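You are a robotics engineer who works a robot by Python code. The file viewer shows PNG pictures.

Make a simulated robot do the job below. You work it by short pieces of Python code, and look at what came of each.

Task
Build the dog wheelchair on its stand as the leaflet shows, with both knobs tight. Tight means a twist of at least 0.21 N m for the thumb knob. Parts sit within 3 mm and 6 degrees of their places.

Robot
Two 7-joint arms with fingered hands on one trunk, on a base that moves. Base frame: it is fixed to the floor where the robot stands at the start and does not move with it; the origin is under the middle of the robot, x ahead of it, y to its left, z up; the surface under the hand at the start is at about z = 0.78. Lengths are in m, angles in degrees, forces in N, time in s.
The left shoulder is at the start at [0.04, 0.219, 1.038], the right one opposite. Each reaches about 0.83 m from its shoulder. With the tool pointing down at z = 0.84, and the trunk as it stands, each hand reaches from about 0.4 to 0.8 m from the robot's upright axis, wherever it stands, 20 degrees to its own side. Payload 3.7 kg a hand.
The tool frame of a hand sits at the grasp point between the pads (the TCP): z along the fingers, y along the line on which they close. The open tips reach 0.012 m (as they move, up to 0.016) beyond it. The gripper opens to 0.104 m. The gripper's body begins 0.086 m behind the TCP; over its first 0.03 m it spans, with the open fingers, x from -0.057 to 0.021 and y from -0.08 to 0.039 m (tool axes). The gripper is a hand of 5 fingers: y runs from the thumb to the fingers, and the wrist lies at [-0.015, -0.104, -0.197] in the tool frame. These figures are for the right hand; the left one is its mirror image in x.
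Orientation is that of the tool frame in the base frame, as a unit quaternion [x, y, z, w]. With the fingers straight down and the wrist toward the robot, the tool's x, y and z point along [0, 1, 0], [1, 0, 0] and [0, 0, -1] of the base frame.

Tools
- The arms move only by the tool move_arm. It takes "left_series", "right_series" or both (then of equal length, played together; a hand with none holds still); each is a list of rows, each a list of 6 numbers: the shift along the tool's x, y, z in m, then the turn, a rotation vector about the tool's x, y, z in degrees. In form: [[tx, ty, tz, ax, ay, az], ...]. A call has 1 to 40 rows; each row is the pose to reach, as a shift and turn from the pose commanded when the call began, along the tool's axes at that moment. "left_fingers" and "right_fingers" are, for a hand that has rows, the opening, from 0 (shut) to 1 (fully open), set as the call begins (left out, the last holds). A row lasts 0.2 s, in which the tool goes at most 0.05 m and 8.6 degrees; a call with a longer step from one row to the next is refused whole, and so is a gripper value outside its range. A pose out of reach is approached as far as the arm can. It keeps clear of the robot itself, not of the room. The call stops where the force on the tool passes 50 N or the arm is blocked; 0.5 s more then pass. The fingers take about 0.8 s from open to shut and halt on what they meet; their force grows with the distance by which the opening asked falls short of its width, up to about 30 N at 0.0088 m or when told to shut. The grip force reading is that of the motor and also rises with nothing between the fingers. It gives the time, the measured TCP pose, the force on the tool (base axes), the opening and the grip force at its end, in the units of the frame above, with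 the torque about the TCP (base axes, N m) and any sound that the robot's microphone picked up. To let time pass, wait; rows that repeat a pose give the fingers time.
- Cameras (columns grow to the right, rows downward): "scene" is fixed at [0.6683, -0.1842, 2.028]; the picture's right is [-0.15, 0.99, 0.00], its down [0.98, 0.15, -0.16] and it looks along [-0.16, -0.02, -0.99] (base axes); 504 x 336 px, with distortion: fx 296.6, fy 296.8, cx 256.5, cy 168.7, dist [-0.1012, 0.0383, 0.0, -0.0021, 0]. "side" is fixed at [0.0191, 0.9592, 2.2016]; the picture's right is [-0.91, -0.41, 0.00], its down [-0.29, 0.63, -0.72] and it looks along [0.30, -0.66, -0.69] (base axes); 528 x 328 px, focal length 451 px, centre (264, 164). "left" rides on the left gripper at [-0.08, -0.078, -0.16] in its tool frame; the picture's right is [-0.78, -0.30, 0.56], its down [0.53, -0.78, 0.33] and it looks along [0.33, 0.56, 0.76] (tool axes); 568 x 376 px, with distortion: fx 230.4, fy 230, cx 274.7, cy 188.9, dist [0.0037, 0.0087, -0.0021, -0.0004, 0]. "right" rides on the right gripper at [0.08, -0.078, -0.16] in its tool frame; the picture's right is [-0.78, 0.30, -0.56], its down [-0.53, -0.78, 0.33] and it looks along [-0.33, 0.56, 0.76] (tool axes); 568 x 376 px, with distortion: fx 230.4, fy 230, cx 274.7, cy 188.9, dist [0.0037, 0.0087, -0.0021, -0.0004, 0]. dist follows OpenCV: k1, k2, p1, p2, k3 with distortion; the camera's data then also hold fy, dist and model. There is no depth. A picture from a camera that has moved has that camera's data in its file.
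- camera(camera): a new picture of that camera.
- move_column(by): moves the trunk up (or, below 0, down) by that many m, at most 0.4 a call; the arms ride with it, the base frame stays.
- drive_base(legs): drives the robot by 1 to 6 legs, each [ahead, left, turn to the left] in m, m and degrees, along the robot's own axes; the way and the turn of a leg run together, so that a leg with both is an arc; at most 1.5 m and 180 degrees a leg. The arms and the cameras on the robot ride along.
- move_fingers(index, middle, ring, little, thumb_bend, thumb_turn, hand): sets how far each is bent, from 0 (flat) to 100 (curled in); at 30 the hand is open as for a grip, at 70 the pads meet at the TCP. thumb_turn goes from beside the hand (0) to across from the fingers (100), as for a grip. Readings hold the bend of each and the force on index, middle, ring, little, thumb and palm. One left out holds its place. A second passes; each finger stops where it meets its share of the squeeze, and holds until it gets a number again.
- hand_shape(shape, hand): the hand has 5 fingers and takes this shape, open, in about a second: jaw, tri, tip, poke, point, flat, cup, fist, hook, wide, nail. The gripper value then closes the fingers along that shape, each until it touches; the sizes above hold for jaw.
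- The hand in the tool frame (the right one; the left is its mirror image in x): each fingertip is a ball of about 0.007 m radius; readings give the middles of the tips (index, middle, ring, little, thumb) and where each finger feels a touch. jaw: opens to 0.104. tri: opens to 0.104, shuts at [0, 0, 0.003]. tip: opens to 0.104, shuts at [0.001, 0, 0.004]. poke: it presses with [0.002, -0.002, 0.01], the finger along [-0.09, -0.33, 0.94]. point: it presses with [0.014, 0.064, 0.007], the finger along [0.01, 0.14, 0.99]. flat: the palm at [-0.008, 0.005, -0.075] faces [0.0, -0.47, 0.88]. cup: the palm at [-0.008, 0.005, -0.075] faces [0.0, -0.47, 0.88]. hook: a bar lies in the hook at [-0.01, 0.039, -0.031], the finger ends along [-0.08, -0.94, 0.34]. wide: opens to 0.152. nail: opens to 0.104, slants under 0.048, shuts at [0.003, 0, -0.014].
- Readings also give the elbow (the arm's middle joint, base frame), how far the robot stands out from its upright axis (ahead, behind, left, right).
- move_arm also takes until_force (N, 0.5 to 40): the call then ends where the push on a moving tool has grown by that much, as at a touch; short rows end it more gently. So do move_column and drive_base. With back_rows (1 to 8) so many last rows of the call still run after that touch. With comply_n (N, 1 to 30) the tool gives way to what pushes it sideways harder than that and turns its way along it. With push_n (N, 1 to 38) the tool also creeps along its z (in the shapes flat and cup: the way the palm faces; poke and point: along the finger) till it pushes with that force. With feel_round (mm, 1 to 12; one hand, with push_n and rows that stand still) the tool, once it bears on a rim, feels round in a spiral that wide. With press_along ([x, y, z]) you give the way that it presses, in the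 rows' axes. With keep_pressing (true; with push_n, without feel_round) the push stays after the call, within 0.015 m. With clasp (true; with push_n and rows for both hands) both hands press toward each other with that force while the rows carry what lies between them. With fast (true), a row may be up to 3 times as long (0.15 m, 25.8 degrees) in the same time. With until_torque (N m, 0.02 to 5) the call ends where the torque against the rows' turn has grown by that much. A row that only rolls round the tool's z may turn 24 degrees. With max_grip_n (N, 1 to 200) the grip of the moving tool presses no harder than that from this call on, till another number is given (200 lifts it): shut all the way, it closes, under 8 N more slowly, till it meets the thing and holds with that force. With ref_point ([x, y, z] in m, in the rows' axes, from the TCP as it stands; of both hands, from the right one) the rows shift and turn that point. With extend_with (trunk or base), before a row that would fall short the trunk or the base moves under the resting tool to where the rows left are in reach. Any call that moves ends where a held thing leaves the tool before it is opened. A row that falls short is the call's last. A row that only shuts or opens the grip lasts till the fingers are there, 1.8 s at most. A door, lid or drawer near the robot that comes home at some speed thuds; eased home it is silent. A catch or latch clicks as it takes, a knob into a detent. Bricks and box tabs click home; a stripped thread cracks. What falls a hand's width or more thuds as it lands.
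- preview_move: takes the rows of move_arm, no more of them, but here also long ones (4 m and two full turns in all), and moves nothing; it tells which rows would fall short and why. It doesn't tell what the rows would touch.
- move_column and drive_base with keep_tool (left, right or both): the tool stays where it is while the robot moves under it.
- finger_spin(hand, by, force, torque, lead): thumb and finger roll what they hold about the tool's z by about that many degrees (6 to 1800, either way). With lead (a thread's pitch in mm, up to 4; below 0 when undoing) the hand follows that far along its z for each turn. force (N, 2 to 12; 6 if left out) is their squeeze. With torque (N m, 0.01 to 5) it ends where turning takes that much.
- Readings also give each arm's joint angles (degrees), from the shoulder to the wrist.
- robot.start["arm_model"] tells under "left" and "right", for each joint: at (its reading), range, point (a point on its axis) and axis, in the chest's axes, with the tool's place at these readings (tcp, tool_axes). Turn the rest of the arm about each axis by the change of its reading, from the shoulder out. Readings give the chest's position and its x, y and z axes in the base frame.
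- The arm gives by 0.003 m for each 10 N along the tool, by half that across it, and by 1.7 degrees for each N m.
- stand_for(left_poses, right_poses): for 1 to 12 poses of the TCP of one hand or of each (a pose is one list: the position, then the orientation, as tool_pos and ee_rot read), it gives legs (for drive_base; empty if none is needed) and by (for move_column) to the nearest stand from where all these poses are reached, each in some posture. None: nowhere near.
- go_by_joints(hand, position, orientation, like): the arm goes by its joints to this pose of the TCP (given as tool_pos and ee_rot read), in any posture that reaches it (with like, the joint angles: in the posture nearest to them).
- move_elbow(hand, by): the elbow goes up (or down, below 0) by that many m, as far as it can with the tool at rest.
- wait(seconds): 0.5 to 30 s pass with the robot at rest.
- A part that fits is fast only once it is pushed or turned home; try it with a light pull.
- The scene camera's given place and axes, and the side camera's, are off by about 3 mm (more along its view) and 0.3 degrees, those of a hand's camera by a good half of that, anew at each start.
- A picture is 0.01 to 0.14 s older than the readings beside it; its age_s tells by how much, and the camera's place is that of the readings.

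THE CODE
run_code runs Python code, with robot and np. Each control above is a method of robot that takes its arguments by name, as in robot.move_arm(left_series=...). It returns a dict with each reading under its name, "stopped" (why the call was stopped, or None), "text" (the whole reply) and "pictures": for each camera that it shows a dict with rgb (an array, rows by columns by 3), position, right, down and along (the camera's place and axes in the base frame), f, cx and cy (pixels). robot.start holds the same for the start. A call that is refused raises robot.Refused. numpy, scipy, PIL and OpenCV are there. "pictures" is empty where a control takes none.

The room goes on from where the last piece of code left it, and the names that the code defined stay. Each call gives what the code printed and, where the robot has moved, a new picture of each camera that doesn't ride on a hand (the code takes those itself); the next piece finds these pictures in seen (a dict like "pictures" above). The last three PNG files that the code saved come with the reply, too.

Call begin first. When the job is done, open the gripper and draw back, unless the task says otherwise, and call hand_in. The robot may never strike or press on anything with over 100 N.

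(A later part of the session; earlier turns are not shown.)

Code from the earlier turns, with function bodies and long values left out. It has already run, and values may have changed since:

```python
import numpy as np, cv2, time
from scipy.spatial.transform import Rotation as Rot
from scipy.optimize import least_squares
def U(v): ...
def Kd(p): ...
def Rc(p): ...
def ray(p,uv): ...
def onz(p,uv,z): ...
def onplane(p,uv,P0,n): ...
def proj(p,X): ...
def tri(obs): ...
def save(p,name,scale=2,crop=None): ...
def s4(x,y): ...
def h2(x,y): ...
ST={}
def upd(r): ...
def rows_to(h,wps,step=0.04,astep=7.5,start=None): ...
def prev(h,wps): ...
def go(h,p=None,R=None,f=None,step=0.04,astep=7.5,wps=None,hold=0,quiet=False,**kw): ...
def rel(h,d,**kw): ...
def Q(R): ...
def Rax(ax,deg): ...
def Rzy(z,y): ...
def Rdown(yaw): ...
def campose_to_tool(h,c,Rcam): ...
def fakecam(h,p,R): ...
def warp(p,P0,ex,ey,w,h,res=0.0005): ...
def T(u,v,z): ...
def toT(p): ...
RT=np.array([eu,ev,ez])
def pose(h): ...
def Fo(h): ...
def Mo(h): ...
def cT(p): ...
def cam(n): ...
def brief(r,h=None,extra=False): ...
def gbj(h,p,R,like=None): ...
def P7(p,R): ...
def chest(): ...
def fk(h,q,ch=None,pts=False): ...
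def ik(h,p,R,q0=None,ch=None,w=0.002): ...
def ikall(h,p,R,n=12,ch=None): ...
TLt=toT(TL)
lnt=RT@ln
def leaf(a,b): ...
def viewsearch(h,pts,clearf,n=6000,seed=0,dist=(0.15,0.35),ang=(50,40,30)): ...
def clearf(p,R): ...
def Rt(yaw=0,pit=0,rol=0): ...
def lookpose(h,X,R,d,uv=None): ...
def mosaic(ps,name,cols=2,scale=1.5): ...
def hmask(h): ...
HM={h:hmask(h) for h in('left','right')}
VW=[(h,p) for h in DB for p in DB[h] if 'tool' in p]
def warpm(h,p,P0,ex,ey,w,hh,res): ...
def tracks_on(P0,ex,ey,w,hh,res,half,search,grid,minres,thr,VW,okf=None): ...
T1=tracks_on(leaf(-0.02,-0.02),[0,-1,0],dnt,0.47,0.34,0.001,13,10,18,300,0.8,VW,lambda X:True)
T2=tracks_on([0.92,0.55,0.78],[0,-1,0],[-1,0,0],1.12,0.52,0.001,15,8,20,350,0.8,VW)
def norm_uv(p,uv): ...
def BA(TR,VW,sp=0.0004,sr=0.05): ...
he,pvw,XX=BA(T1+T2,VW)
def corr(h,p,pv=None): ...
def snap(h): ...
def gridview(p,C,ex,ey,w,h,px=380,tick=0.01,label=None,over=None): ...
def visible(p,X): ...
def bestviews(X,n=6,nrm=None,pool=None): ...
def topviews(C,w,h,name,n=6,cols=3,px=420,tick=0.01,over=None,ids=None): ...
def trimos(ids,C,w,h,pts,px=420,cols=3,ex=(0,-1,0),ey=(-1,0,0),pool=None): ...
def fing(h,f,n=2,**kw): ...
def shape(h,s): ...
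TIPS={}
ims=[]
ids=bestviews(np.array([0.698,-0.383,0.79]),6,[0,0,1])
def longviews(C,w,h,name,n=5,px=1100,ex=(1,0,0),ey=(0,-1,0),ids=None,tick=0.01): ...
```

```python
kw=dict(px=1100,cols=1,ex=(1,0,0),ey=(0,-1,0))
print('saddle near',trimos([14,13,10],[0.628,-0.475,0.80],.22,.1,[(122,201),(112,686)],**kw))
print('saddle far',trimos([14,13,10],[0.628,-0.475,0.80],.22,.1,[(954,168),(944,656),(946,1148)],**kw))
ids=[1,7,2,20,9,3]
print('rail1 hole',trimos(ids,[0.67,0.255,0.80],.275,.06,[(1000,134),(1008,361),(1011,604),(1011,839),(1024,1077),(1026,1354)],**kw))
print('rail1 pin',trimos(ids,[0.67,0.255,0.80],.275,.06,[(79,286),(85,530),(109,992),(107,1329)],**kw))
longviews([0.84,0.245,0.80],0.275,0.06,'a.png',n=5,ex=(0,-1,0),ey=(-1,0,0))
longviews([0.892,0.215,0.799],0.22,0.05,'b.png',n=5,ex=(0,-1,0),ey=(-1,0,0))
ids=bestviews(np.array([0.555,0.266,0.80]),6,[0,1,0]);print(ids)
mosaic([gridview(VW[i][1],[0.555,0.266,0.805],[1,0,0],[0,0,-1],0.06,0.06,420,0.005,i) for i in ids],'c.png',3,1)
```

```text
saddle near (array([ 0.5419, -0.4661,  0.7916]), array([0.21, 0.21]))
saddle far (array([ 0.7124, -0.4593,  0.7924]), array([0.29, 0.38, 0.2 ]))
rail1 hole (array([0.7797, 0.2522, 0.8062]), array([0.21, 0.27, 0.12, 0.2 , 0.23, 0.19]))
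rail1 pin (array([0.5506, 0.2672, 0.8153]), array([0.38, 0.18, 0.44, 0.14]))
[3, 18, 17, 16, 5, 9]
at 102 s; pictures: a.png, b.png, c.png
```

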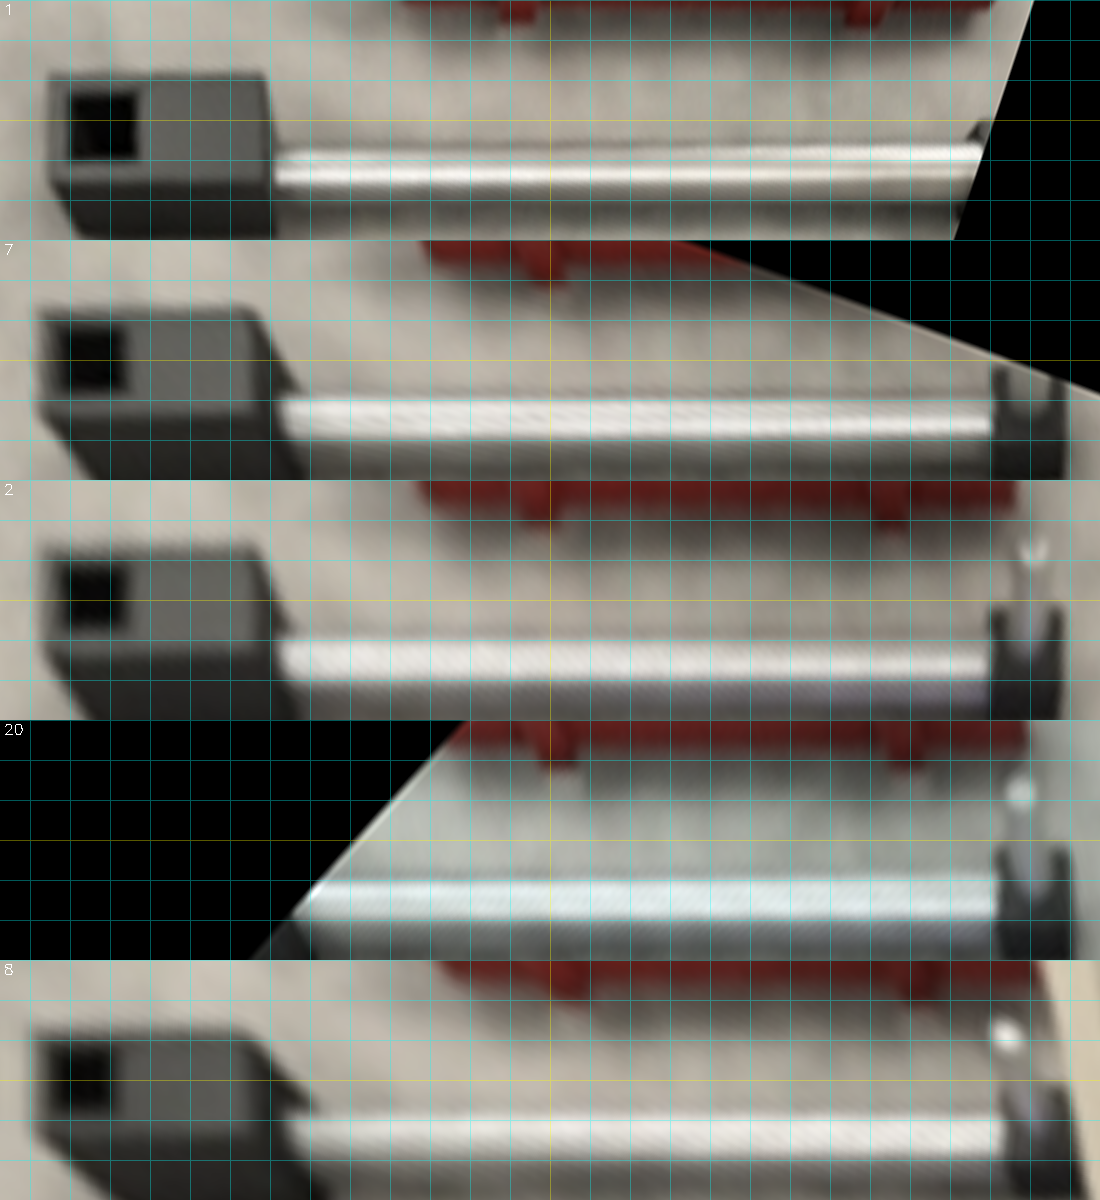

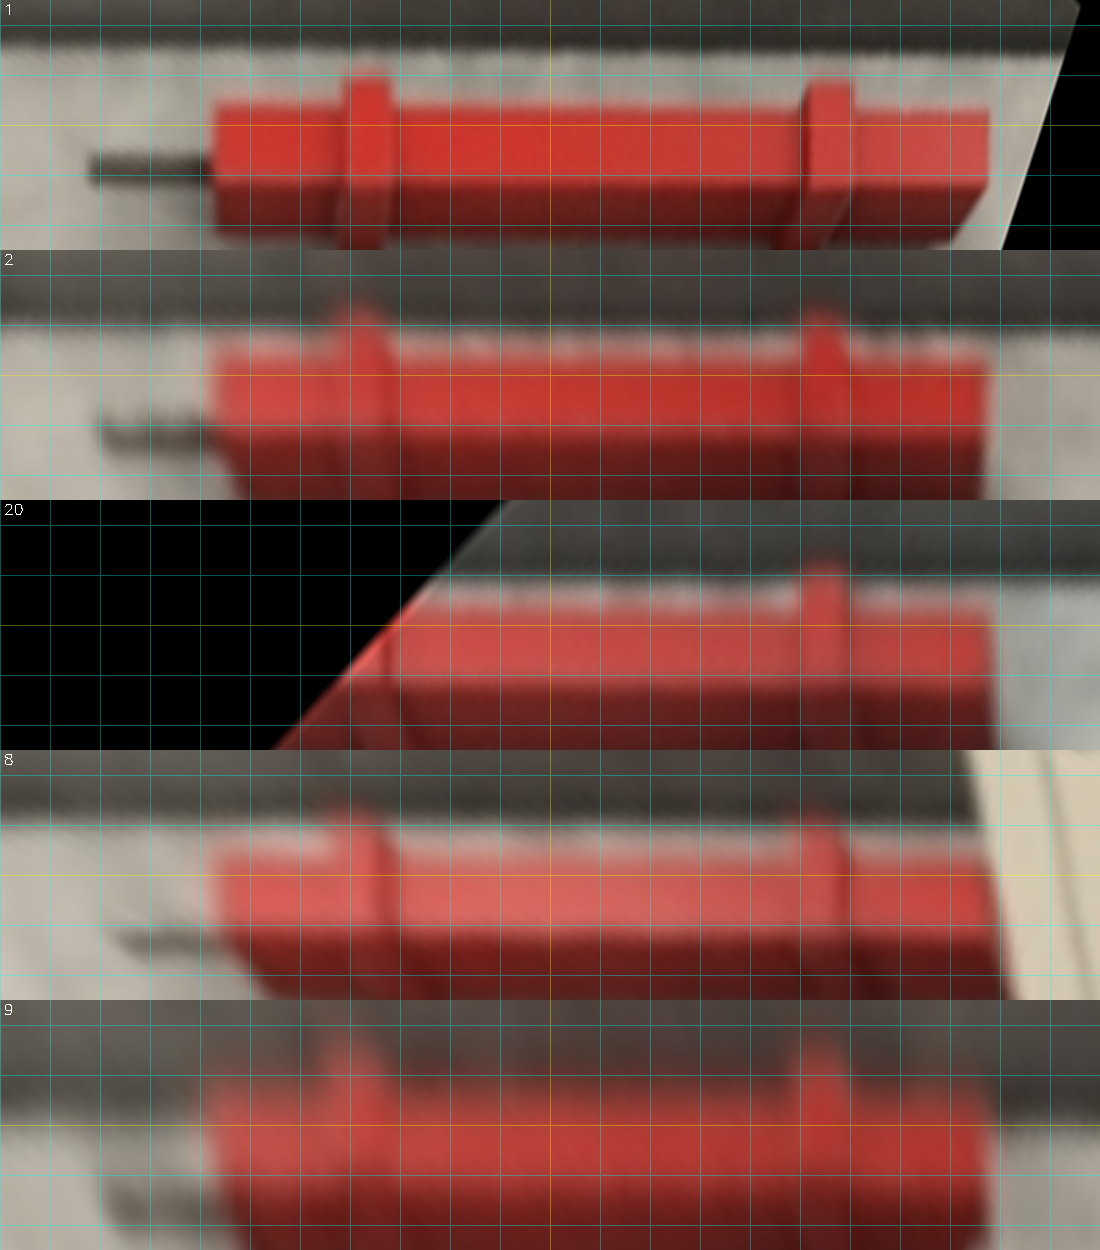

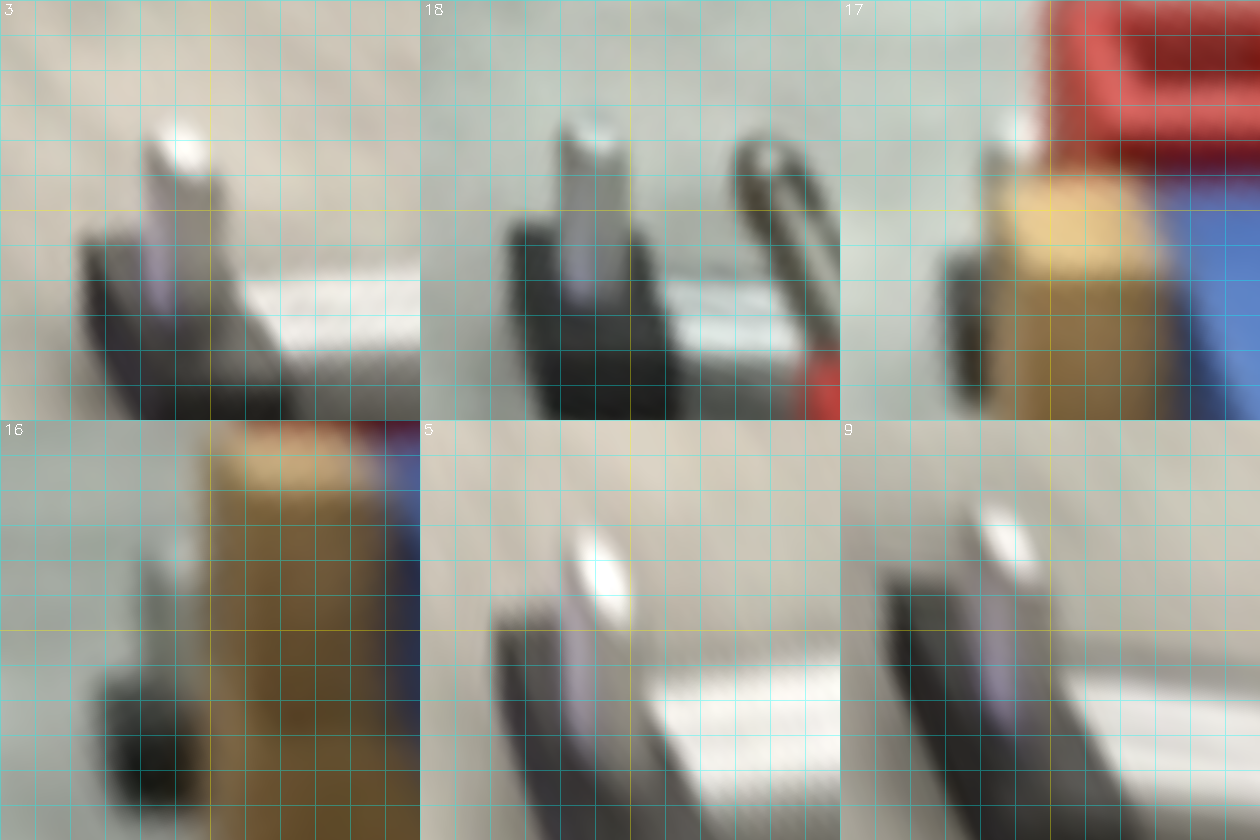

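```python
lib4 = r'''
from scipy.ndimage import map_coordinates
class Model:
    def __init__(s): s.boxes=[];s.cyls=[];s.P=[];s.T=[];s.sil=[]
    def line(s,a,b,ds=0.003,m=0.0012):
        a=np.array(a,float);b=np.array(b,float);L=np.linalg.norm(b-a)
        if L<2.5*m: return
        for t in np.linspace(m,L-m,max(2,int(L/ds))): s.P.append(a+(b-a)*t/L);s.T.append((b-a)/L)
    def rect(s,c,e1,e2):
        c,e1,e2=[np.array(x,float) for x in(c,e1,e2)];k=[c+e1+e2,c+e1-e2,c-e1-e2,c-e1+e2]
        for i in range(4): s.line(k[i],k[(i+1)%4],0.002)
    def circle(s,c,ax,r,n=None):
        ax=U(ax);a=U(np.cross(ax,[.3,.5,.8]));b=np.cross(ax,a);n=n or max(16,int(2*np.pi*r/0.004))
        for t in np.arange(n)*2*np.pi/n: s.P.append(np.array(c)+r*(a*np.cos(t)+b*np.sin(t)));s.T.append(b*np.cos(t)-a*np.sin(t))
    def box(s,lo,hi,edges=True):
        lo=np.array(lo,float);hi=np.array(hi,float);s.boxes.append((lo,hi))
        if edges:
            for k in range(3):
                i,j=(k+1)%3,(k+2)%3
                for x in(lo[i],hi[i]):
                    for y in(lo[j],hi[j]):
                        a=np.zeros(3);a[i]=x;a[j]=y;b=a.copy();a[k]=lo[k];b[k]=hi[k];s.line(a,b)
    def cyl(s,a,b,r,rims=(),sil=True,solid=True):
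        a=np.array(a,float);b=np.array(b,float)
        if solid: s.cyls.append((a,b,r))
        if sil: s.sil.append((a,b,r))
        for k in rims: s.circle((a,b)[k],b-a,r)
    def samples(s,c):
        P=list(s.P);T=list(s.T)
        for a,b,r in s.sil:
            L=np.linalg.norm(b-a);ax=(b-a)/L;d=c-a;d=d-ax*(d@ax);D=np.linalg.norm(d)
            if D<r*1.2: continue
            d/=D;e=np.cross(ax,d);ca=r/D
            for sg in(1,-1):
                for t in np.linspace(.0015,L-.0015,max(2,int(L/0.004))): P.append(a+ax*t+r*(d*ca+sg*e*np.sqrt(1-ca*ca)));T.append(ax)
        P=np.array(P);T=np.array(T);return P,T
    def occl(s,P,c,eps=0.0003):
        D=c-P;Ln=np.linalg.norm(D,axis=1);D=D/Ln[:,None];occ=np.zeros(len(P),bool)
        for lo,hi in s.boxes:
            with np.errstate(all='ignore'):
                t1=(lo+eps-P)/D;t2=(hi-eps-P)/D
            tn=np.minimum(t1,t2).max(1);tf=np.maximum(t1,t2).min(1);occ|=(tf>np.maximum(tn,0))&(tn<Ln)
        for a,b,r in s.cyls:
            L=np.linalg.norm(b-a);ax=(b-a)/L;o=P-a;oz=o@ax;dz=D@ax;op=o-oz[:,None]*ax;dp=D-dz[:,None]*ax
            A=(dp*dp).sum(1)+1e-12;B=(op*dp).sum(1);C=(op*op).sum(1)-(r-eps)**2;q=B*B-A*C;sq=np.sqrt(np.maximum(q,0))
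            with np.errstate(all='ignore'):
                z1=(eps-oz)/dz;z2=(L-eps-oz)/dz
            tn=np.maximum((-B-sq)/A,np.minimum(z1,z2));tf=np.minimum((-B+sq)/A,np.maximum(z1,z2));occ|=(q>0)&(tf>np.maximum(tn,0))&(tn<Ln)
        return occ
def vis_samples(M,p,t,R,mask=None,others=()):
    c=R.T@(p['position']-t);P,T=M.samples(c);ok=~M.occl(P,c)
    W=P@R.T+t
    for (M2,t2,R2) in others: ok&=~M2.occl((W-t2)@R2,R2.T@(p['position']-t2),-0.0005)
    cc=(W-p['position'])@Rc(p);ok&=(cc[:,2]>0.02)&(np.abs(cc[:,0])<1.5*cc[:,2])&(np.abs(cc[:,1])<1.1*cc[:,2])
    P,T,W=P[ok],T[ok],W[ok]
    if len(P)==0: return P,T
    uv=proj(p,W);H,Wd=p['rgb'].shape[:2];ok=(uv[:,0]>5)&(uv[:,0]<Wd-6)&(uv[:,1]>5)&(uv[:,1]<H-6)
    if mask is None: mask=p.get('mask')
    if mask is not None: ok&=mask[np.clip(uv[:,1].round().astype(int),0,H-1),np.clip(uv[:,0].round().astype(int),0,Wd-1)]>0
    return P[ok],T[ok]
def fit(M,views,t,R,sched=(5,3,2,1.5,1.2),prior=(0.01,5.),others=(),quiet=False,gmin=3.0):
    """prior: sigma of position (m; scalar or 3, world) and of rotation (deg; scalar or 3, world)"""
    t0=np.array(t,float);R0=R.copy();x=np.zeros(6)
    sg=np.r_[np.ones(3)*np.array(prior[0])*1e3,np.ones(3)*np.array(prior[1])]
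    def tr(x): return t0+x[:3]*1e-3,Rot.from_rotvec(np.radians(x[3:])).as_matrix()@R0
    for rad in sched:
        t,R=tr(x);data=[]
        for p in views:
            P,T=vis_samples(M,p,t,R,others=others)
            if len(P)==0: continue
            W=P@R.T+t;uv=proj(p,W);d=proj(p,W+T@R.T*1e-4)-uv;d/=np.linalg.norm(d,axis=1,keepdims=True)+1e-12;n=np.c_[-d[:,1],d[:,0]]
            s=np.arange(-rad-0.75,rad+0.76,0.25);im=p['rgb'].astype(np.float32);prof=0
            for o in(-1,0,1):
                q=uv[:,None]+n[:,None]*s[None,:,None]+d[:,None]*o
                prof=prof+np.stack([map_coordinates(im[...,k],[q[...,1],q[...,0]],order=1,mode='nearest') for k in range(3)],-1)/3
            g=np.linalg.norm(prof[:,4:]-prof[:,:-4],axis=2);ss=s[2:-2]
            pk=(g[:,1:-1]>=g[:,:-2])&(g[:,1:-1]>=g[:,2:]);sc=np.where(pk,np.sqrt(g[:,1:-1])*np.exp(-.5*(ss[1:-1]/(rad*0.9))**2),0)
            j=sc.argmax(1)+1;i=np.arange(len(P));ok=(sc.max(1)>0)&(g[i,j]>gmin)
            off=np.zeros(len(P))
            for k in i[ok]:
                a,b=max(0,j[k]-3),min(g.shape[1],j[k]+4);w=np.maximum(g[k,a:b]-0.7*g[k,j[k]],0);off[k]=(w*ss[a:b]).sum()/w.sum()
            data.append((p,P[ok],n[ok],(uv+n*off[:,None])[ok],np.minimum(1,g[i,j]/15)[ok]))
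        data=[d for d in data if len(d[1])]
        cs=max(0.3,rad/4)
        def f(x,raw=False):
            t,R=tr(x);e=np.concatenate([((proj(p,P@R.T+t)-m)*n).sum(1) for p,P,n,m,w in data]);w=np.concatenate([d[4] for d in data])
            if raw: return e
            return np.r_[np.sign(e)*np.sqrt(np.log1p((e/cs)**2)*w)*0.7,x/sg]
        so=least_squares(f,x,diff_step=None,x_scale=1.0,max_nfev=25);x=so.x
    e=f(x,True);t,R=tr(x)
    sd=np.sqrt(np.diag(np.linalg.inv(so.jac.T@so.jac)))
    if not quiet: print('fit n',len(e),'med',np.median(np.abs(e)).round(2),'inl',(np.abs(e)<.5).mean().round(2),'t',t,'d',x.round(2),'sd',sd.round(2))
    return t,R
def show(items,views,name,px=560,cols=2,margin=12,box=None):
    ims=[]
    for p in views:
        UV=[]
        for M,t,R in items:
            P,T=vis_samples(M,p,t,R,others=[o for o in items if o[0] is not M or o[1] is not t])
            if len(P): UV.append(proj(p,P@R.T+t))
        if not UV: ims.append(np.zeros((px,px,3),np.uint8));continue
        uv=np.vstack(UV)
        if box is None: lo=UV[0].min(0)-margin;hi=UV[0].max(0)+margin;c=(lo+hi)/2;w=(hi-lo).max()
        else: c=proj(p,box[0])[0];w=box[1]*p['f']/((np.array(box[0])-p['position'])@p['along'])
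        k=px/w;A=np.array([[k,0,px/2-k*c[0]],[0,k,px/2-k*c[1]]])
        im=cv2.warpAffine(p['rgb'],A,(px,px),flags=cv2.INTER_CUBIC)
        for q in uv*k+A[:,2]: cv2.circle(im,(int(q[0]*16),int(q[1]*16)),20,(255,255,0),-1,cv2.LINE_AA,4)
        ims.append(im)
    mosaic(ims,name,min(cols,len(ims)),1)
def eul(R): return np.round(Rot.from_matrix(R).as_euler('ZYX',degrees=True),2)
# part models
RAIL=Model()  # origin: middle of the hole; x toward the pin
RAIL.box([-.0135,-.0135,-.013],[.0405,.0135,.013]);RAIL.rect([0,0,.013],[.0085,0,0],[0,.0085,0]);RAIL.cyl([.0405,0,0],[.221,0,0],.006)
RAIL.box([.221,-.009,-.007],[.239,.009,.007]);RAIL.cyl([.23,0,.007],[.23,0,.024],.005)
STRUT=Model() # origin: middle of the foot; z up
STRUT.box([-.008,-.008,0],[.008,.008,.156]);STRUT.box([-.011,-.011,.028],[.011,.011,.038]);STRUT.box([-.011,-.011,.1205],[.011,.011,.1305]);STRUT.cyl([0,0,.156],[0,0,.182],.0025)
AXLE=Model()  # origin: middle of the axis; y to the red end
for sg in(1,-1):
    a,b=sorted([sg*.068,sg*.102]);AXLE.box([-.014,a,-.0155],[.014,b,.0155]);AXLE.rect([0,sg*.085,.0155],[.0085,0,0],[0,.0085,0]);AXLE.cyl([0,sg*.109,0],[0,sg*.133,0],.005)
AXLE.box([-.011,-.068,-.011],[.011,.068,.011],False)
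WHEEL=Model() # origin: middle; z the axis
for sg in(1,-1):
    WHEEL.circle([0,0,sg*.011],[0,0,1],.014);WHEEL.circle([0,0,sg*.011],[0,0,1],.0056)
    WHEEL.circle([0,0,sg*.009],[0,0,1],.0595);WHEEL.circle([0,0,sg*.009],[0,0,1],.0535)
WHEEL.cyl([0,0,-.011],[0,0,.011],.014,sil=False);WHEEL.cyl([0,0,-.0088],[0,0,.0088],.072,sil=False)
SADDLE=Model() # origin: middle between the holes, mid height; x toward the rings
SADDLE.box([-.012,-.097,-.006],[.012,.097,.006])
for sg in(1,-1):
    SADDLE.circle([0,sg*.085,.006],[0,0,1],.0033);a,b=sorted([sg*.073,sg*.097]);SADDLE.box([.012,a,-.006],[.035,b,.006])
'''
open('lib4.py','w').write(lib4); exec(lib4)
for h,p in VW: p['mask']=HM[h]
V=lambda ids:[VW[i][1] for i in ids]
rail1=fit(RAIL,V([1,7,2,20,9,3]),[0.7797,0.2522,0.7935],Rax([0,0,1],176.3)@Rax([0,1,0],1.3));print(eul(rail1[1]))
show([(RAIL,*rail1)],V([1,7,2,3]),'a.png')
axle=fit(AXLE,V([7,2,20,8,9,6,19,21,18,15,17,5]),[0.5465,0.0568,0.8673],Rax([0,0,1],-0.24));print(eul(axle[1]))
show([(AXLE,*axle)],V([7,20,8,21]),'b.png')
green=fit(STRUT,V([20,19,8,7,2,6,18,9]),[0.4445,0.130,0.791],Rzy([0,-1,0],[0,0,1]));print(green[1][:,2])
show([(STRUT,*green)],V([20,8,6,18]),'c.png')
```

```text
fit n 1302 med 0.29 inl 0.7 t [0.7795 0.2524 0.7935] d [-0.23  0.22  0.05  0.23 -0.03 -0.53] sd [0.08 0.05 0.1  0.2  0.06 0.03]
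[175.76   1.31  -0.23]
fit n 2015 med 0.39 inl 0.62 t [0.546  0.0569 0.867 ] d [-0.54  0.1  -0.3   0.    1.3  -0.05] sd [0.03 0.03 0.05 0.03 0.13 0.02]
[-0.29  1.3  -0.  ]
fit n 1482 med 0.26 inl 0.72 t [0.4448 0.1297 0.7902] d [ 0.25 -0.29 -0.76 -0.26 -2.58 -0.19] sd [0.04 0.04 0.19 0.13 0.2  0.02]
[-0.0034 -1.      0.0045]
at 102 s; pictures: a.png, b.png, c.png
```

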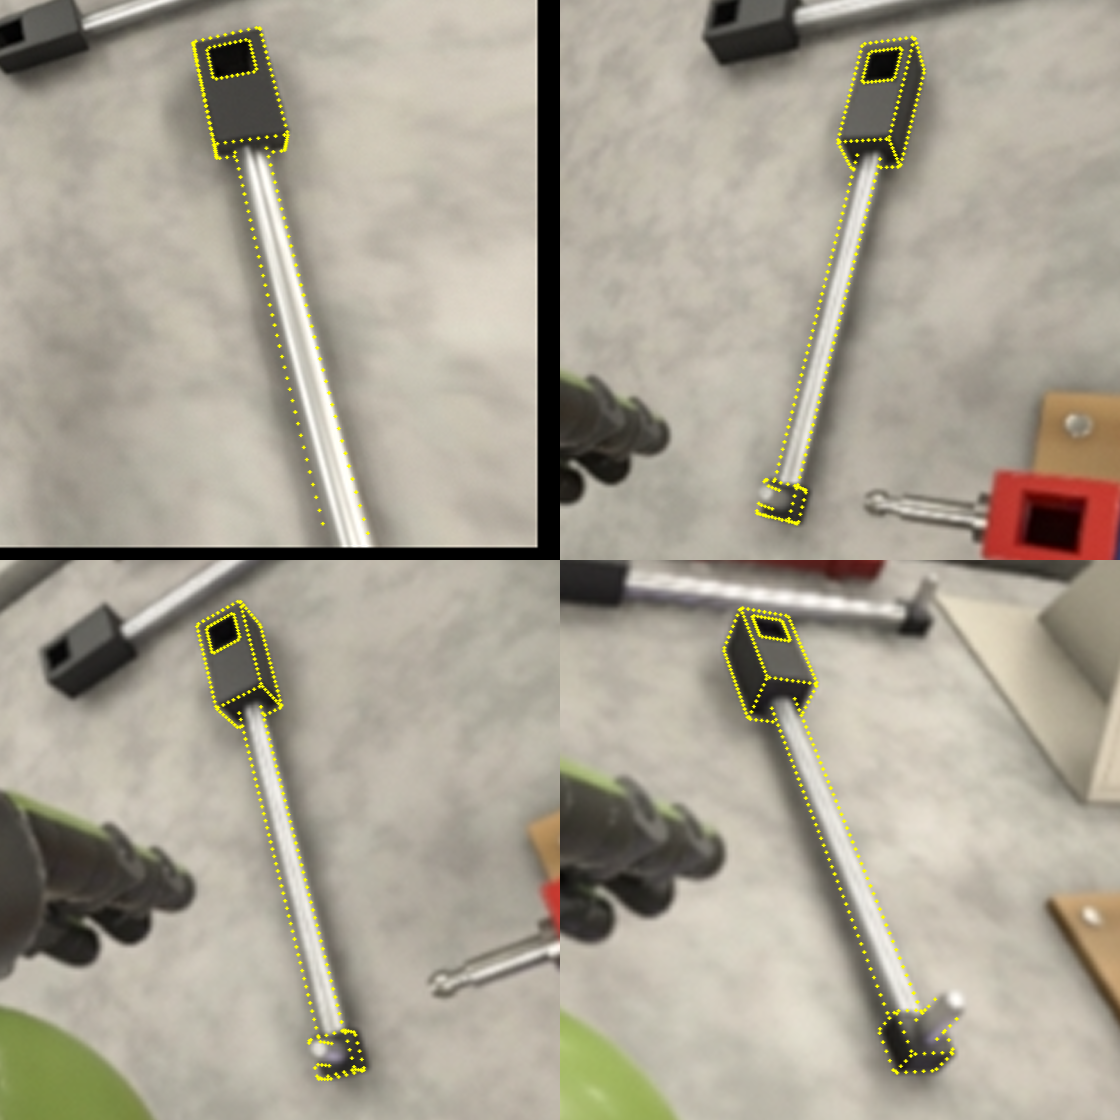

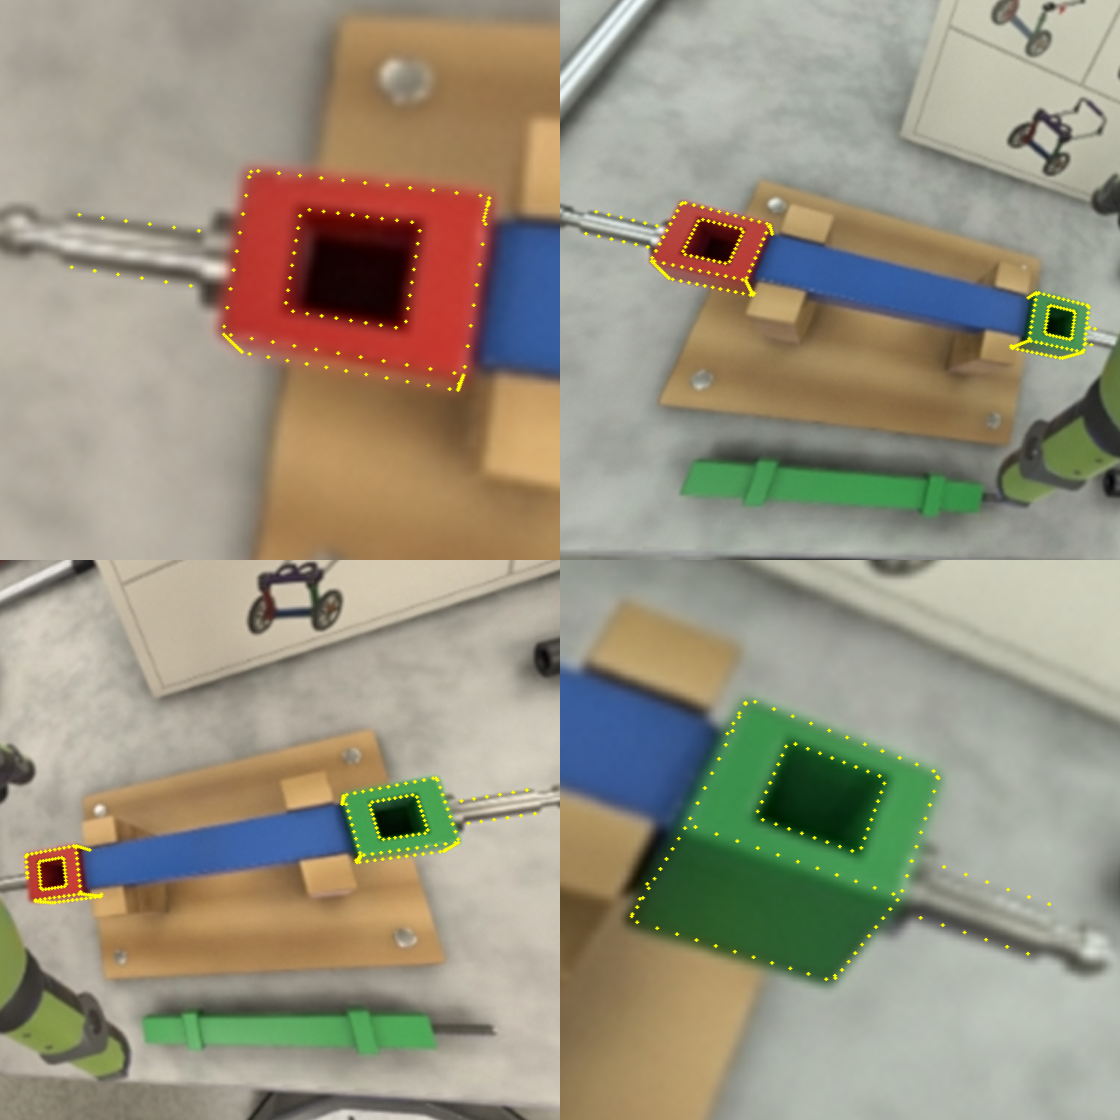

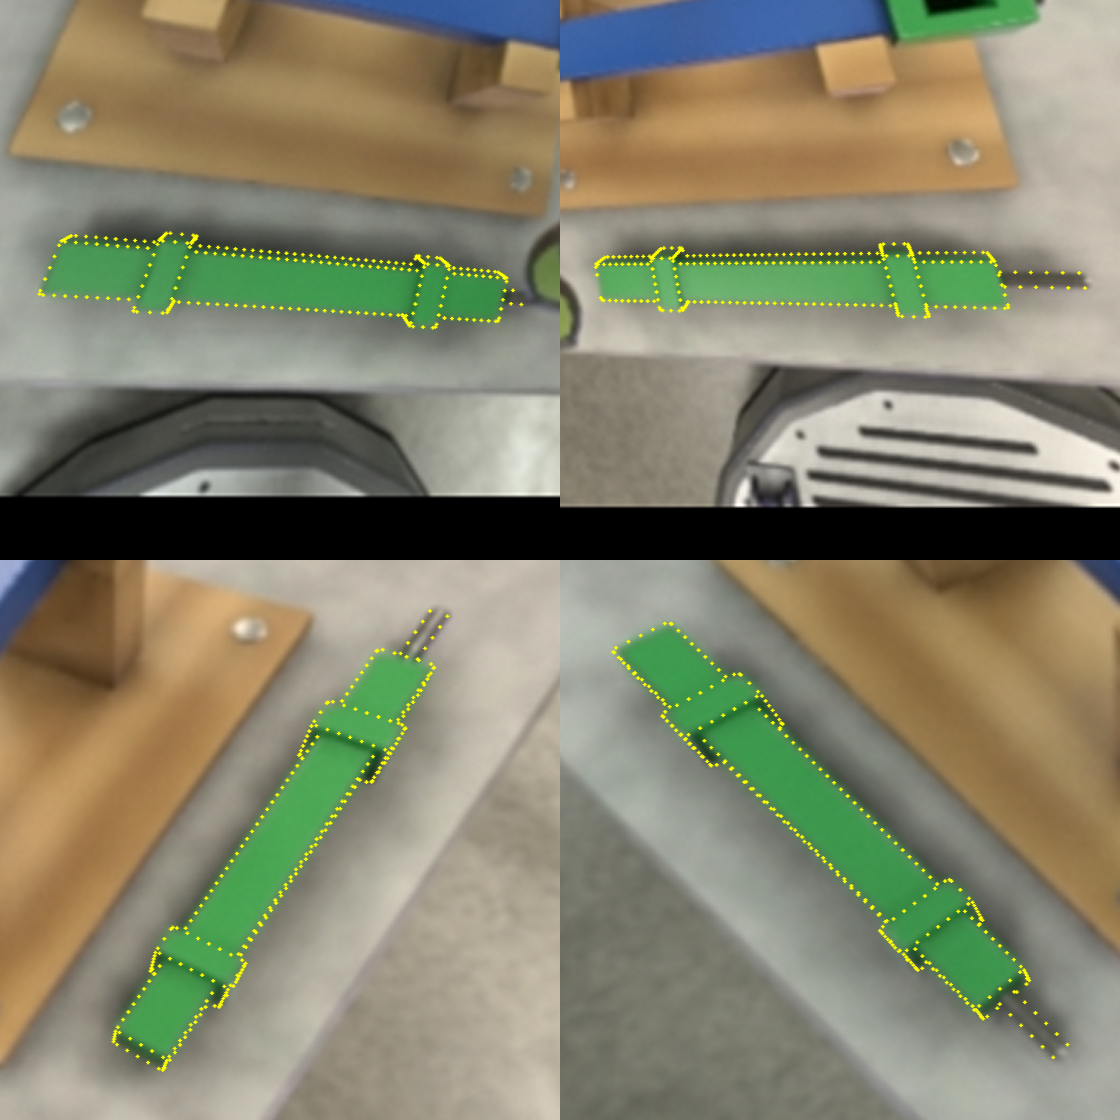

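```python
def rerr(h,R): return np.degrees(Rot.from_matrix(R@pose(h)[1].T).as_rotvec())
def goto(h,p,R=None,tol=0.0012,rtol=0.4,n=3,**kw):
    R=pose(h)[1] if R is None else R; p=np.array(p,float)
    r=go(h,p,R,quiet=True,hold=1,**kw)
    for i in range(n):
        if r['stopped']: break
        if np.linalg.norm(pose(h)[0]-p)<tol and np.linalg.norm(rerr(h,R))<rtol: break
        if np.linalg.norm(pose(h)[0]-p)>0.02: print('FAR from target');break
        r=go(h,p,R,quiet=True,hold=1)
    print(h,'at',pose(h)[0],'err mm',np.round((pose(h)[0]-p)*1e3,1),'deg',np.round(-rerr(h,R),1),'F',Fo(h).round(1),'gap',ST[h+'_finger_gap'],'stop',r['stopped'],'q',np.round(ST[h+'_joint angles']).astype(int).tolist())
    for k,v in r.items():
        if k not in robot.start and 'mean' not in k and 'allow a turn' not in k: print('   *',k,':',v)
    return r
def base():
    x,y,hd=ST['robot x, y, heading'];b=RT@np.array([x,y,0]);return np.array([b[0],b[1],hd+22.6])
def drive(u,v,hd=0,**kw):
    b=base();d=Rax([0,0,1],-b[2])@np.array([u-b[0],v-b[1],0]);legs=[]
    if abs(hd-b[2])>1.5: legs=[[float(d[0]),float(d[1]),0],[0,0,float(hd-b[2])]]
    else: legs=[[float(d[0]),float(d[1]),0]]
    if np.linalg.norm(d)<0.004: legs=legs[1:]
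    r=upd(robot.drive_base(legs=legs,**kw));print('base',base(),r['stopped']);return r
g=rail1[0]+rail1[1]@[0.028,0,0];Rg=Rdown(175.76-180-90)
print(g,ik('left',[g[0],g[1],0.797],Rg))
prev('left',[([g[0],g[1],0.88],Rg),([g[0],g[1],0.797],Rg),([g[0],g[1],0.85],Rg),([0.72,0.44,0.85],Rdown(0)),([0.72,0.44,0.797],Rdown(0))]);
```

```text
[0.7516 0.2545 0.7929] (array([  84.9537,   13.8408,  -70.1978,    7.5181,  106.1508,  -75.3525, -103.4619]), np.float64(9.258165007498667))
left hand would fall short: row 6, 7, 8, 9, 10, 11, 12, 13, 14, 15, 16, 17, 18, 19, 20, 21 (row 6: the arm is stretched; short by 0.024 m and 7.0 degrees; no clear posture reaches the last pose from here; it does with the base 0.1 m ahead and 0.0 to the left; it does with the tool turned by [11.0, -28.0, 0.0] degrees about the base axes; with extend_with the robot looks for a place from which the rows are in reach)
left fingertips at the last pose, as now bent (base frame): [[0.885, 0.101, 0.796], [0.893, 0.117, 0.796], [0.9, 0.132, 0.8], [0.903, 0.147, 0.819], [0.779, 0.152, 0.797]]
at 102 s; pictures: scene, side
```

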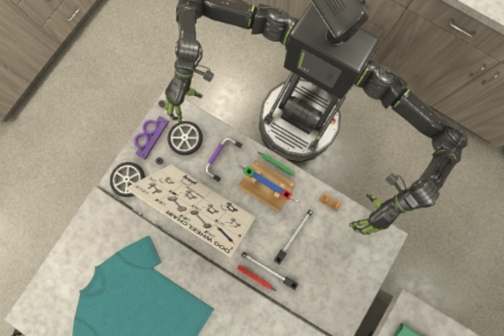

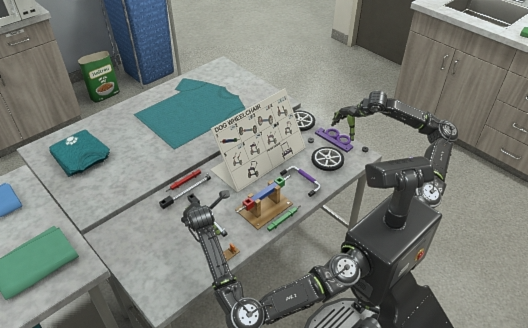

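```python
Sx=cT(seen['scene']);SDx=cT(seen['side'])
save(SDx,'a.png',4,(240,120,480,328))
save(Sx,'b.png',5,(230,40,380,180))
for n,(i,uv) in dict(a=(0,(505,262)),b=(8,(420,347))).items(): print(onz(VW[i][1],uv,0.25),onz(VW[i][1],uv,0.35))
print(base())
```

```text
[0.2857 0.0764 0.25  ] [0.303  0.1033 0.35  ]
[0.2085 0.0508 0.25  ] [0.2424 0.0462 0.35  ]
[-0.0045 -0.0028 -0.2   ]
at 102 s; pictures: a.png, b.png
```

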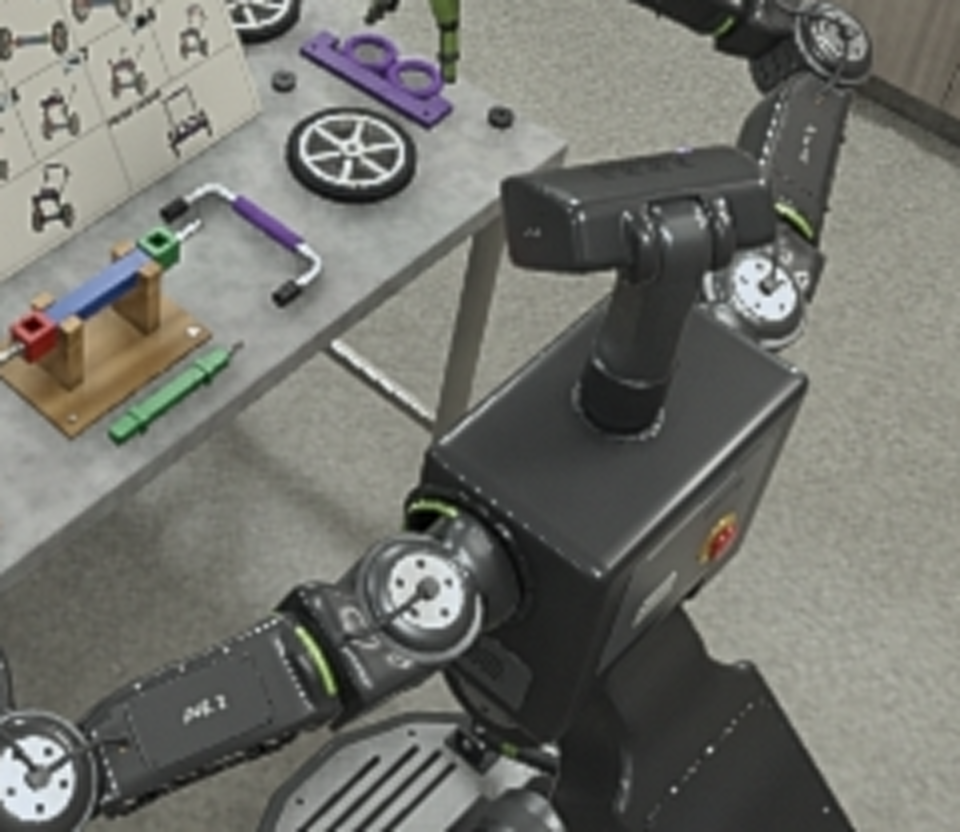

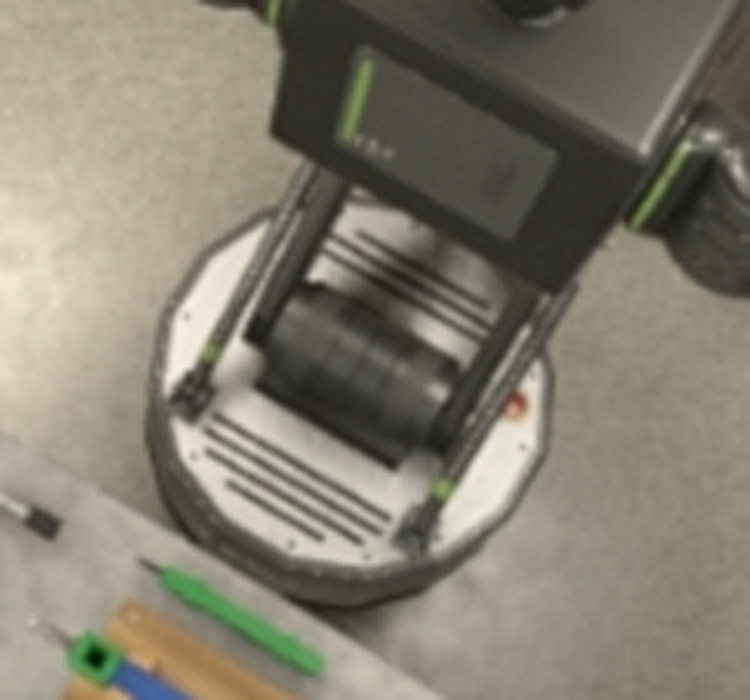

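```python
# relocalisation against the stored map
MAPT=[]
for k,(X0,obs) in enumerate(T1+T2):
    X=XX[k];n=lnt if k<len(T1) else np.array([0,0,1.])
    e=[np.linalg.norm(proj(VW[i][1],X)[0]-uv) for i,uv in obs]
    off=(X-TLt)@lnt if k<len(T1) else X[2]-0.7798
    MAPT.append((X,n,[i for (i,uv),ee in zip(obs,e) if ee<0.3],off,k<len(T1)))
lo=np.array([m[3] for m in MAPT if m[4]]);LX=np.array([m[0] for m in MAPT if m[4]])
co=np.linalg.lstsq(np.c_[LX[:,1:],np.ones(len(LX))],LX[:,0],rcond=None)[0]
for _ in range(3):
    rr=np.c_[LX[:,1:],np.ones(len(LX))]@co-LX[:,0];ok=np.abs(rr)<0.001;co=np.linalg.lstsq(np.c_[LX[ok,1:],np.ones(ok.sum())],LX[ok,0],rcond=None)[0]
print('leaflet u = ',co,ok.mean())
MAP=[m for m in MAPT if len(m[2])>=3 and (abs(np.r_[m[0][1:],1]@co-m[0][0])<0.001 if m[4] else abs(m[3])<0.001)]
print(len(MAP))
def gray(p):
    if 'g' not in p: p['g']=cv2.cvtColor(p['rgb'],cv2.COLOR_RGB2GRAY).astype(np.float32)
    return p['g']
def patch(p,X,ex,ey,m,res):
    a,b=np.meshgrid(np.arange(-m,m+1)*res,np.arange(-m,m+1)*res)
    uv=proj(p,(X+a[...,None]*ex+b[...,None]*ey).reshape(-1,3)).reshape(2*m+1,2*m+1,2).astype(np.float32)
    im=cv2.remap(gray(p),uv[...,0],uv[...,1],cv2.INTER_CUBIC)
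    return cv2.GaussianBlur(im,(0,0),1.2)-cv2.GaussianBlur(im,(0,0),8)
def reloc(p,apply=True,search=7,sp=1.5,sr=0.15,quiet=False):
    obs=[];half=14;res=0.001
    for X,n,ids,off,isl in MAP:
        if not visible(p,X): continue
        d=p['position']-X
        if abs(U(d)@n)/np.linalg.norm(d)*230<250 or d@n<0: continue
        ex=np.array([0,-1.,0]);ey=np.cross(ex,n)
        ref=max(ids,key=lambda i:(U(VW[i][1]['position']-X)@n)/np.linalg.norm(VW[i][1]['position']-X))
        m=half+search;t=patch(VW[ref][1],X,ex,ey,m,res)[search:-search,search:-search]
        c=cv2.matchTemplate(patch(p,X,ex,ey,m,res),t,cv2.TM_CCOEFF_NORMED);j,k=np.unravel_index(c.argmax(),c.shape)
        if c[j,k]<0.85 or j in(0,2*search) or k in(0,2*search): continue
        g=np.array([c[j,k+1]-c[j,k-1],c[j+1,k]-c[j-1,k]])/2
        Hs=np.array([[c[j,k+1]+c[j,k-1]-2*c[j,k],(c[j+1,k+1]+c[j-1,k-1]-c[j+1,k-1]-c[j-1,k+1])/4],[0,c[j+1,k]+c[j-1,k]-2*c[j,k]]]);Hs[1,0]=Hs[0,1]
        dd=-np.linalg.solve(Hs,g)
        if np.abs(dd).max()>1: continue
        obs.append((X,norm_uv(p,proj(p,X+(k-search+dd[0])*res*ex+(j-search+dd[1])*res*ey)[0])))
    if len(obs)<6: 
        if not quiet: print('reloc: few',len(obs))
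        return None
    X=np.array([o[0] for o in obs]);xy=np.array([o[1] for o in obs]);C0=p['position'].copy();R0=Rc(p)
    def f(x,s=None):
        c=(X-C0-x[:3]*1e-3)@(Rot.from_rotvec(np.radians(x[3:])).as_matrix()@R0);e=(c[:,:2]/c[:,2:]-xy)*230
        if s is None: return np.linalg.norm(e,axis=1)
        n=np.linalg.norm(e,axis=1,keepdims=True)+1e-9
        return np.r_[(e/n*np.sqrt(np.log1p((n/s)**2))*s/0.2).ravel(),x[:3]/sp,x[3:]/sr]
    x=np.zeros(6)
    for s in(2,0.7,0.3): x=least_squares(f,x,args=(s,)).x
    if not quiet: print('reloc',p['hand'],'n',len(X),'med',np.median(f(x)).round(2),'dx',x.round(2))
    if apply:
        dR=Rot.from_rotvec(np.radians(x[3:])).as_matrix();p['position']=C0+x[:3]*1e-3;p['right'],p['down'],p['along']=(dR@R0).T
        tp,tR=p['tool'];p['tool0']=p.get('tool0',(tp,tR));p['tool']=(p['position']+dR@(tp-C0),dR@tR)
    return x
for h,p in VW:  # keep the tool poses in step with the adjusted cameras
    if 'tool0' not in p: p['tool0']=p['tool']
drive(0.14,0.10)
goto('left',[g[0],g[1],0.90],Rg,f=0.5)
a=snap('left');reloc(a);b_=snap('right');reloc(b_)
mosaic([a,b_],'a.png',2,1.2)
```

```text
leaflet u =  [0.0035 0.5762 0.2289] 0.9780701754385965
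405
base [0.1417 0.1053 0.    ] None
left at [0.7522 0.2528 0.9004] err mm [ 0.7 -1.7  0.4] deg [ 0.2  0.  -0.3] F [-0.2  0.4  0.7] gap 0.0517 stop None q [92, 17, -77, 30, 116, -92, -79]
reloc left n 100 med 0.26 dx [-1.49 -0.11 -1.08 -0.08 -0.1  -0.01]
reloc right n 220 med 0.08 dx [-1.65  0.36  1.13  0.04 -0.07 -0.02]
at 109 s; pictures: scene, side, a.png
```

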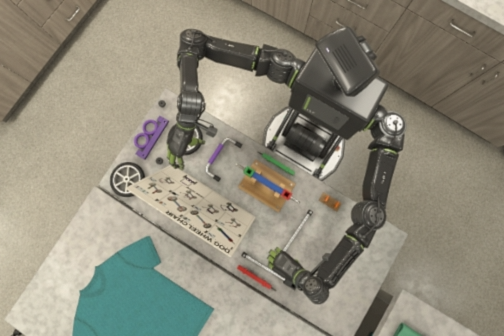

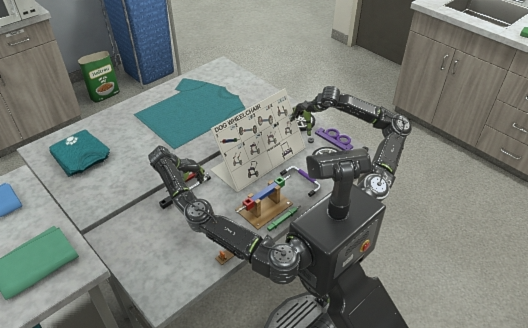

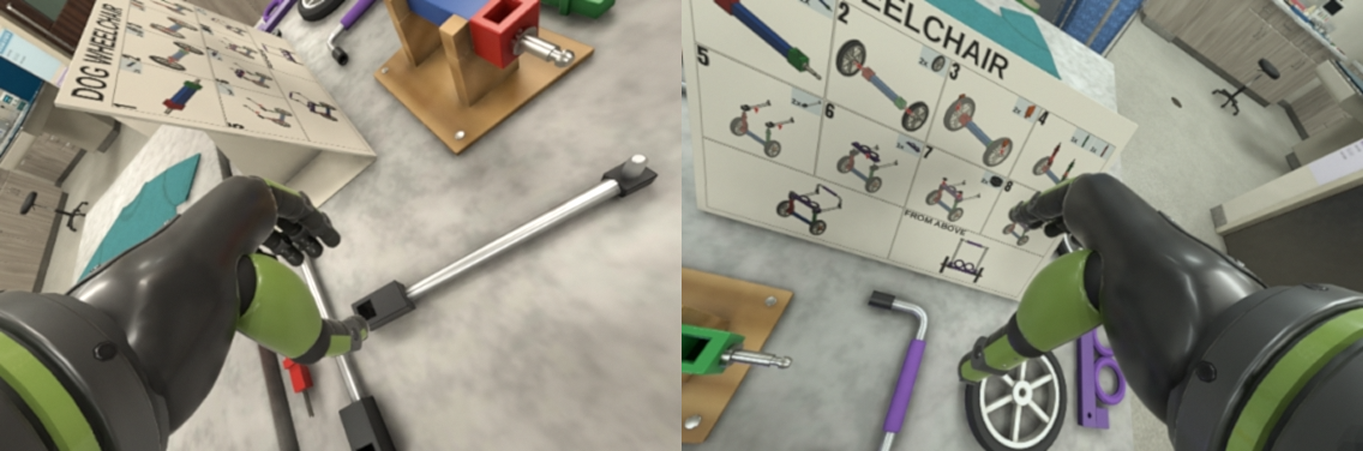

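```python
goto('left',[g[0],g[1],0.825],Rg)
goto('left',[g[0],g[1],0.797],Rg,step=0.01,until_force=6)
r=fing('left',0,5,max_grip_n=25);brief(r,'left');print(np.round(np.array(r['left_fingertips'])*1e3))
a=snap('left')
rel('left',[0,0,0.03],step=0.008,hold=3)
b_=snap('left');mosaic([a,b_],'a.png',2,1.2)
```

```text
left at [0.7516 0.2537 0.8248] err mm [ 0.1 -0.8 -0.2] deg [-0.1 -0.2  0.2] F [-0.7  0.2  0.6] gap 0.0517 stop None q [87, 20, -84, 34, 121, -84, -82]
left at [0.7515 0.2526 0.7969] err mm [-0.  -1.9 -0.1] deg [ 0.1  0.1 -0.2] F [ 0.4  0.3 -0.3] gap 0.0517 stop None q [84, 18, -83, 31, 119, -83, -85]
left t 117.4 pos [0.7515 0.2524 0.7967] F [0.5 0.4 0.7] M [-0.01 -0.   -0.01] gap 0.0 grip 25.1 ff [0.0, 0.0, 0.1, 0.0, 0.0, 0.0] stop: None
   * left_mean force : [0.03, -0.05, 0.06]
   * right_mean force : [-0.02, 0.22, 0.13]
   * left joints allow a turn about the tool's z of : [0.0, -190.0]
[[ -7.   5.   4.]
 [ 11.   2.   2.]
 [ 27.   4.   0.]
 [ 43.   5. -12.]
 [  1.  -0.   1.]]
left t 118.9 pos [0.7526 0.2546 0.8269] F [-0.  -0.8 -0.7] M [-0.04 -0.01 -0.01] gap 0.0 grip 25.2 ff [0.0, 0.0, 0.0, 0.1, 0.0, 0.0] stop: None
   * left_mean force : [-0.47, -0.11, 0.48]
   * right_mean force : [-0.2, -0.29, -0.02]
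   * left joints allow a turn about the tool's z of : [0.0, -190.0]
   off target by [0.001  0.0022 0.0002]
at 119 s; pictures: scene, side, a.png
```

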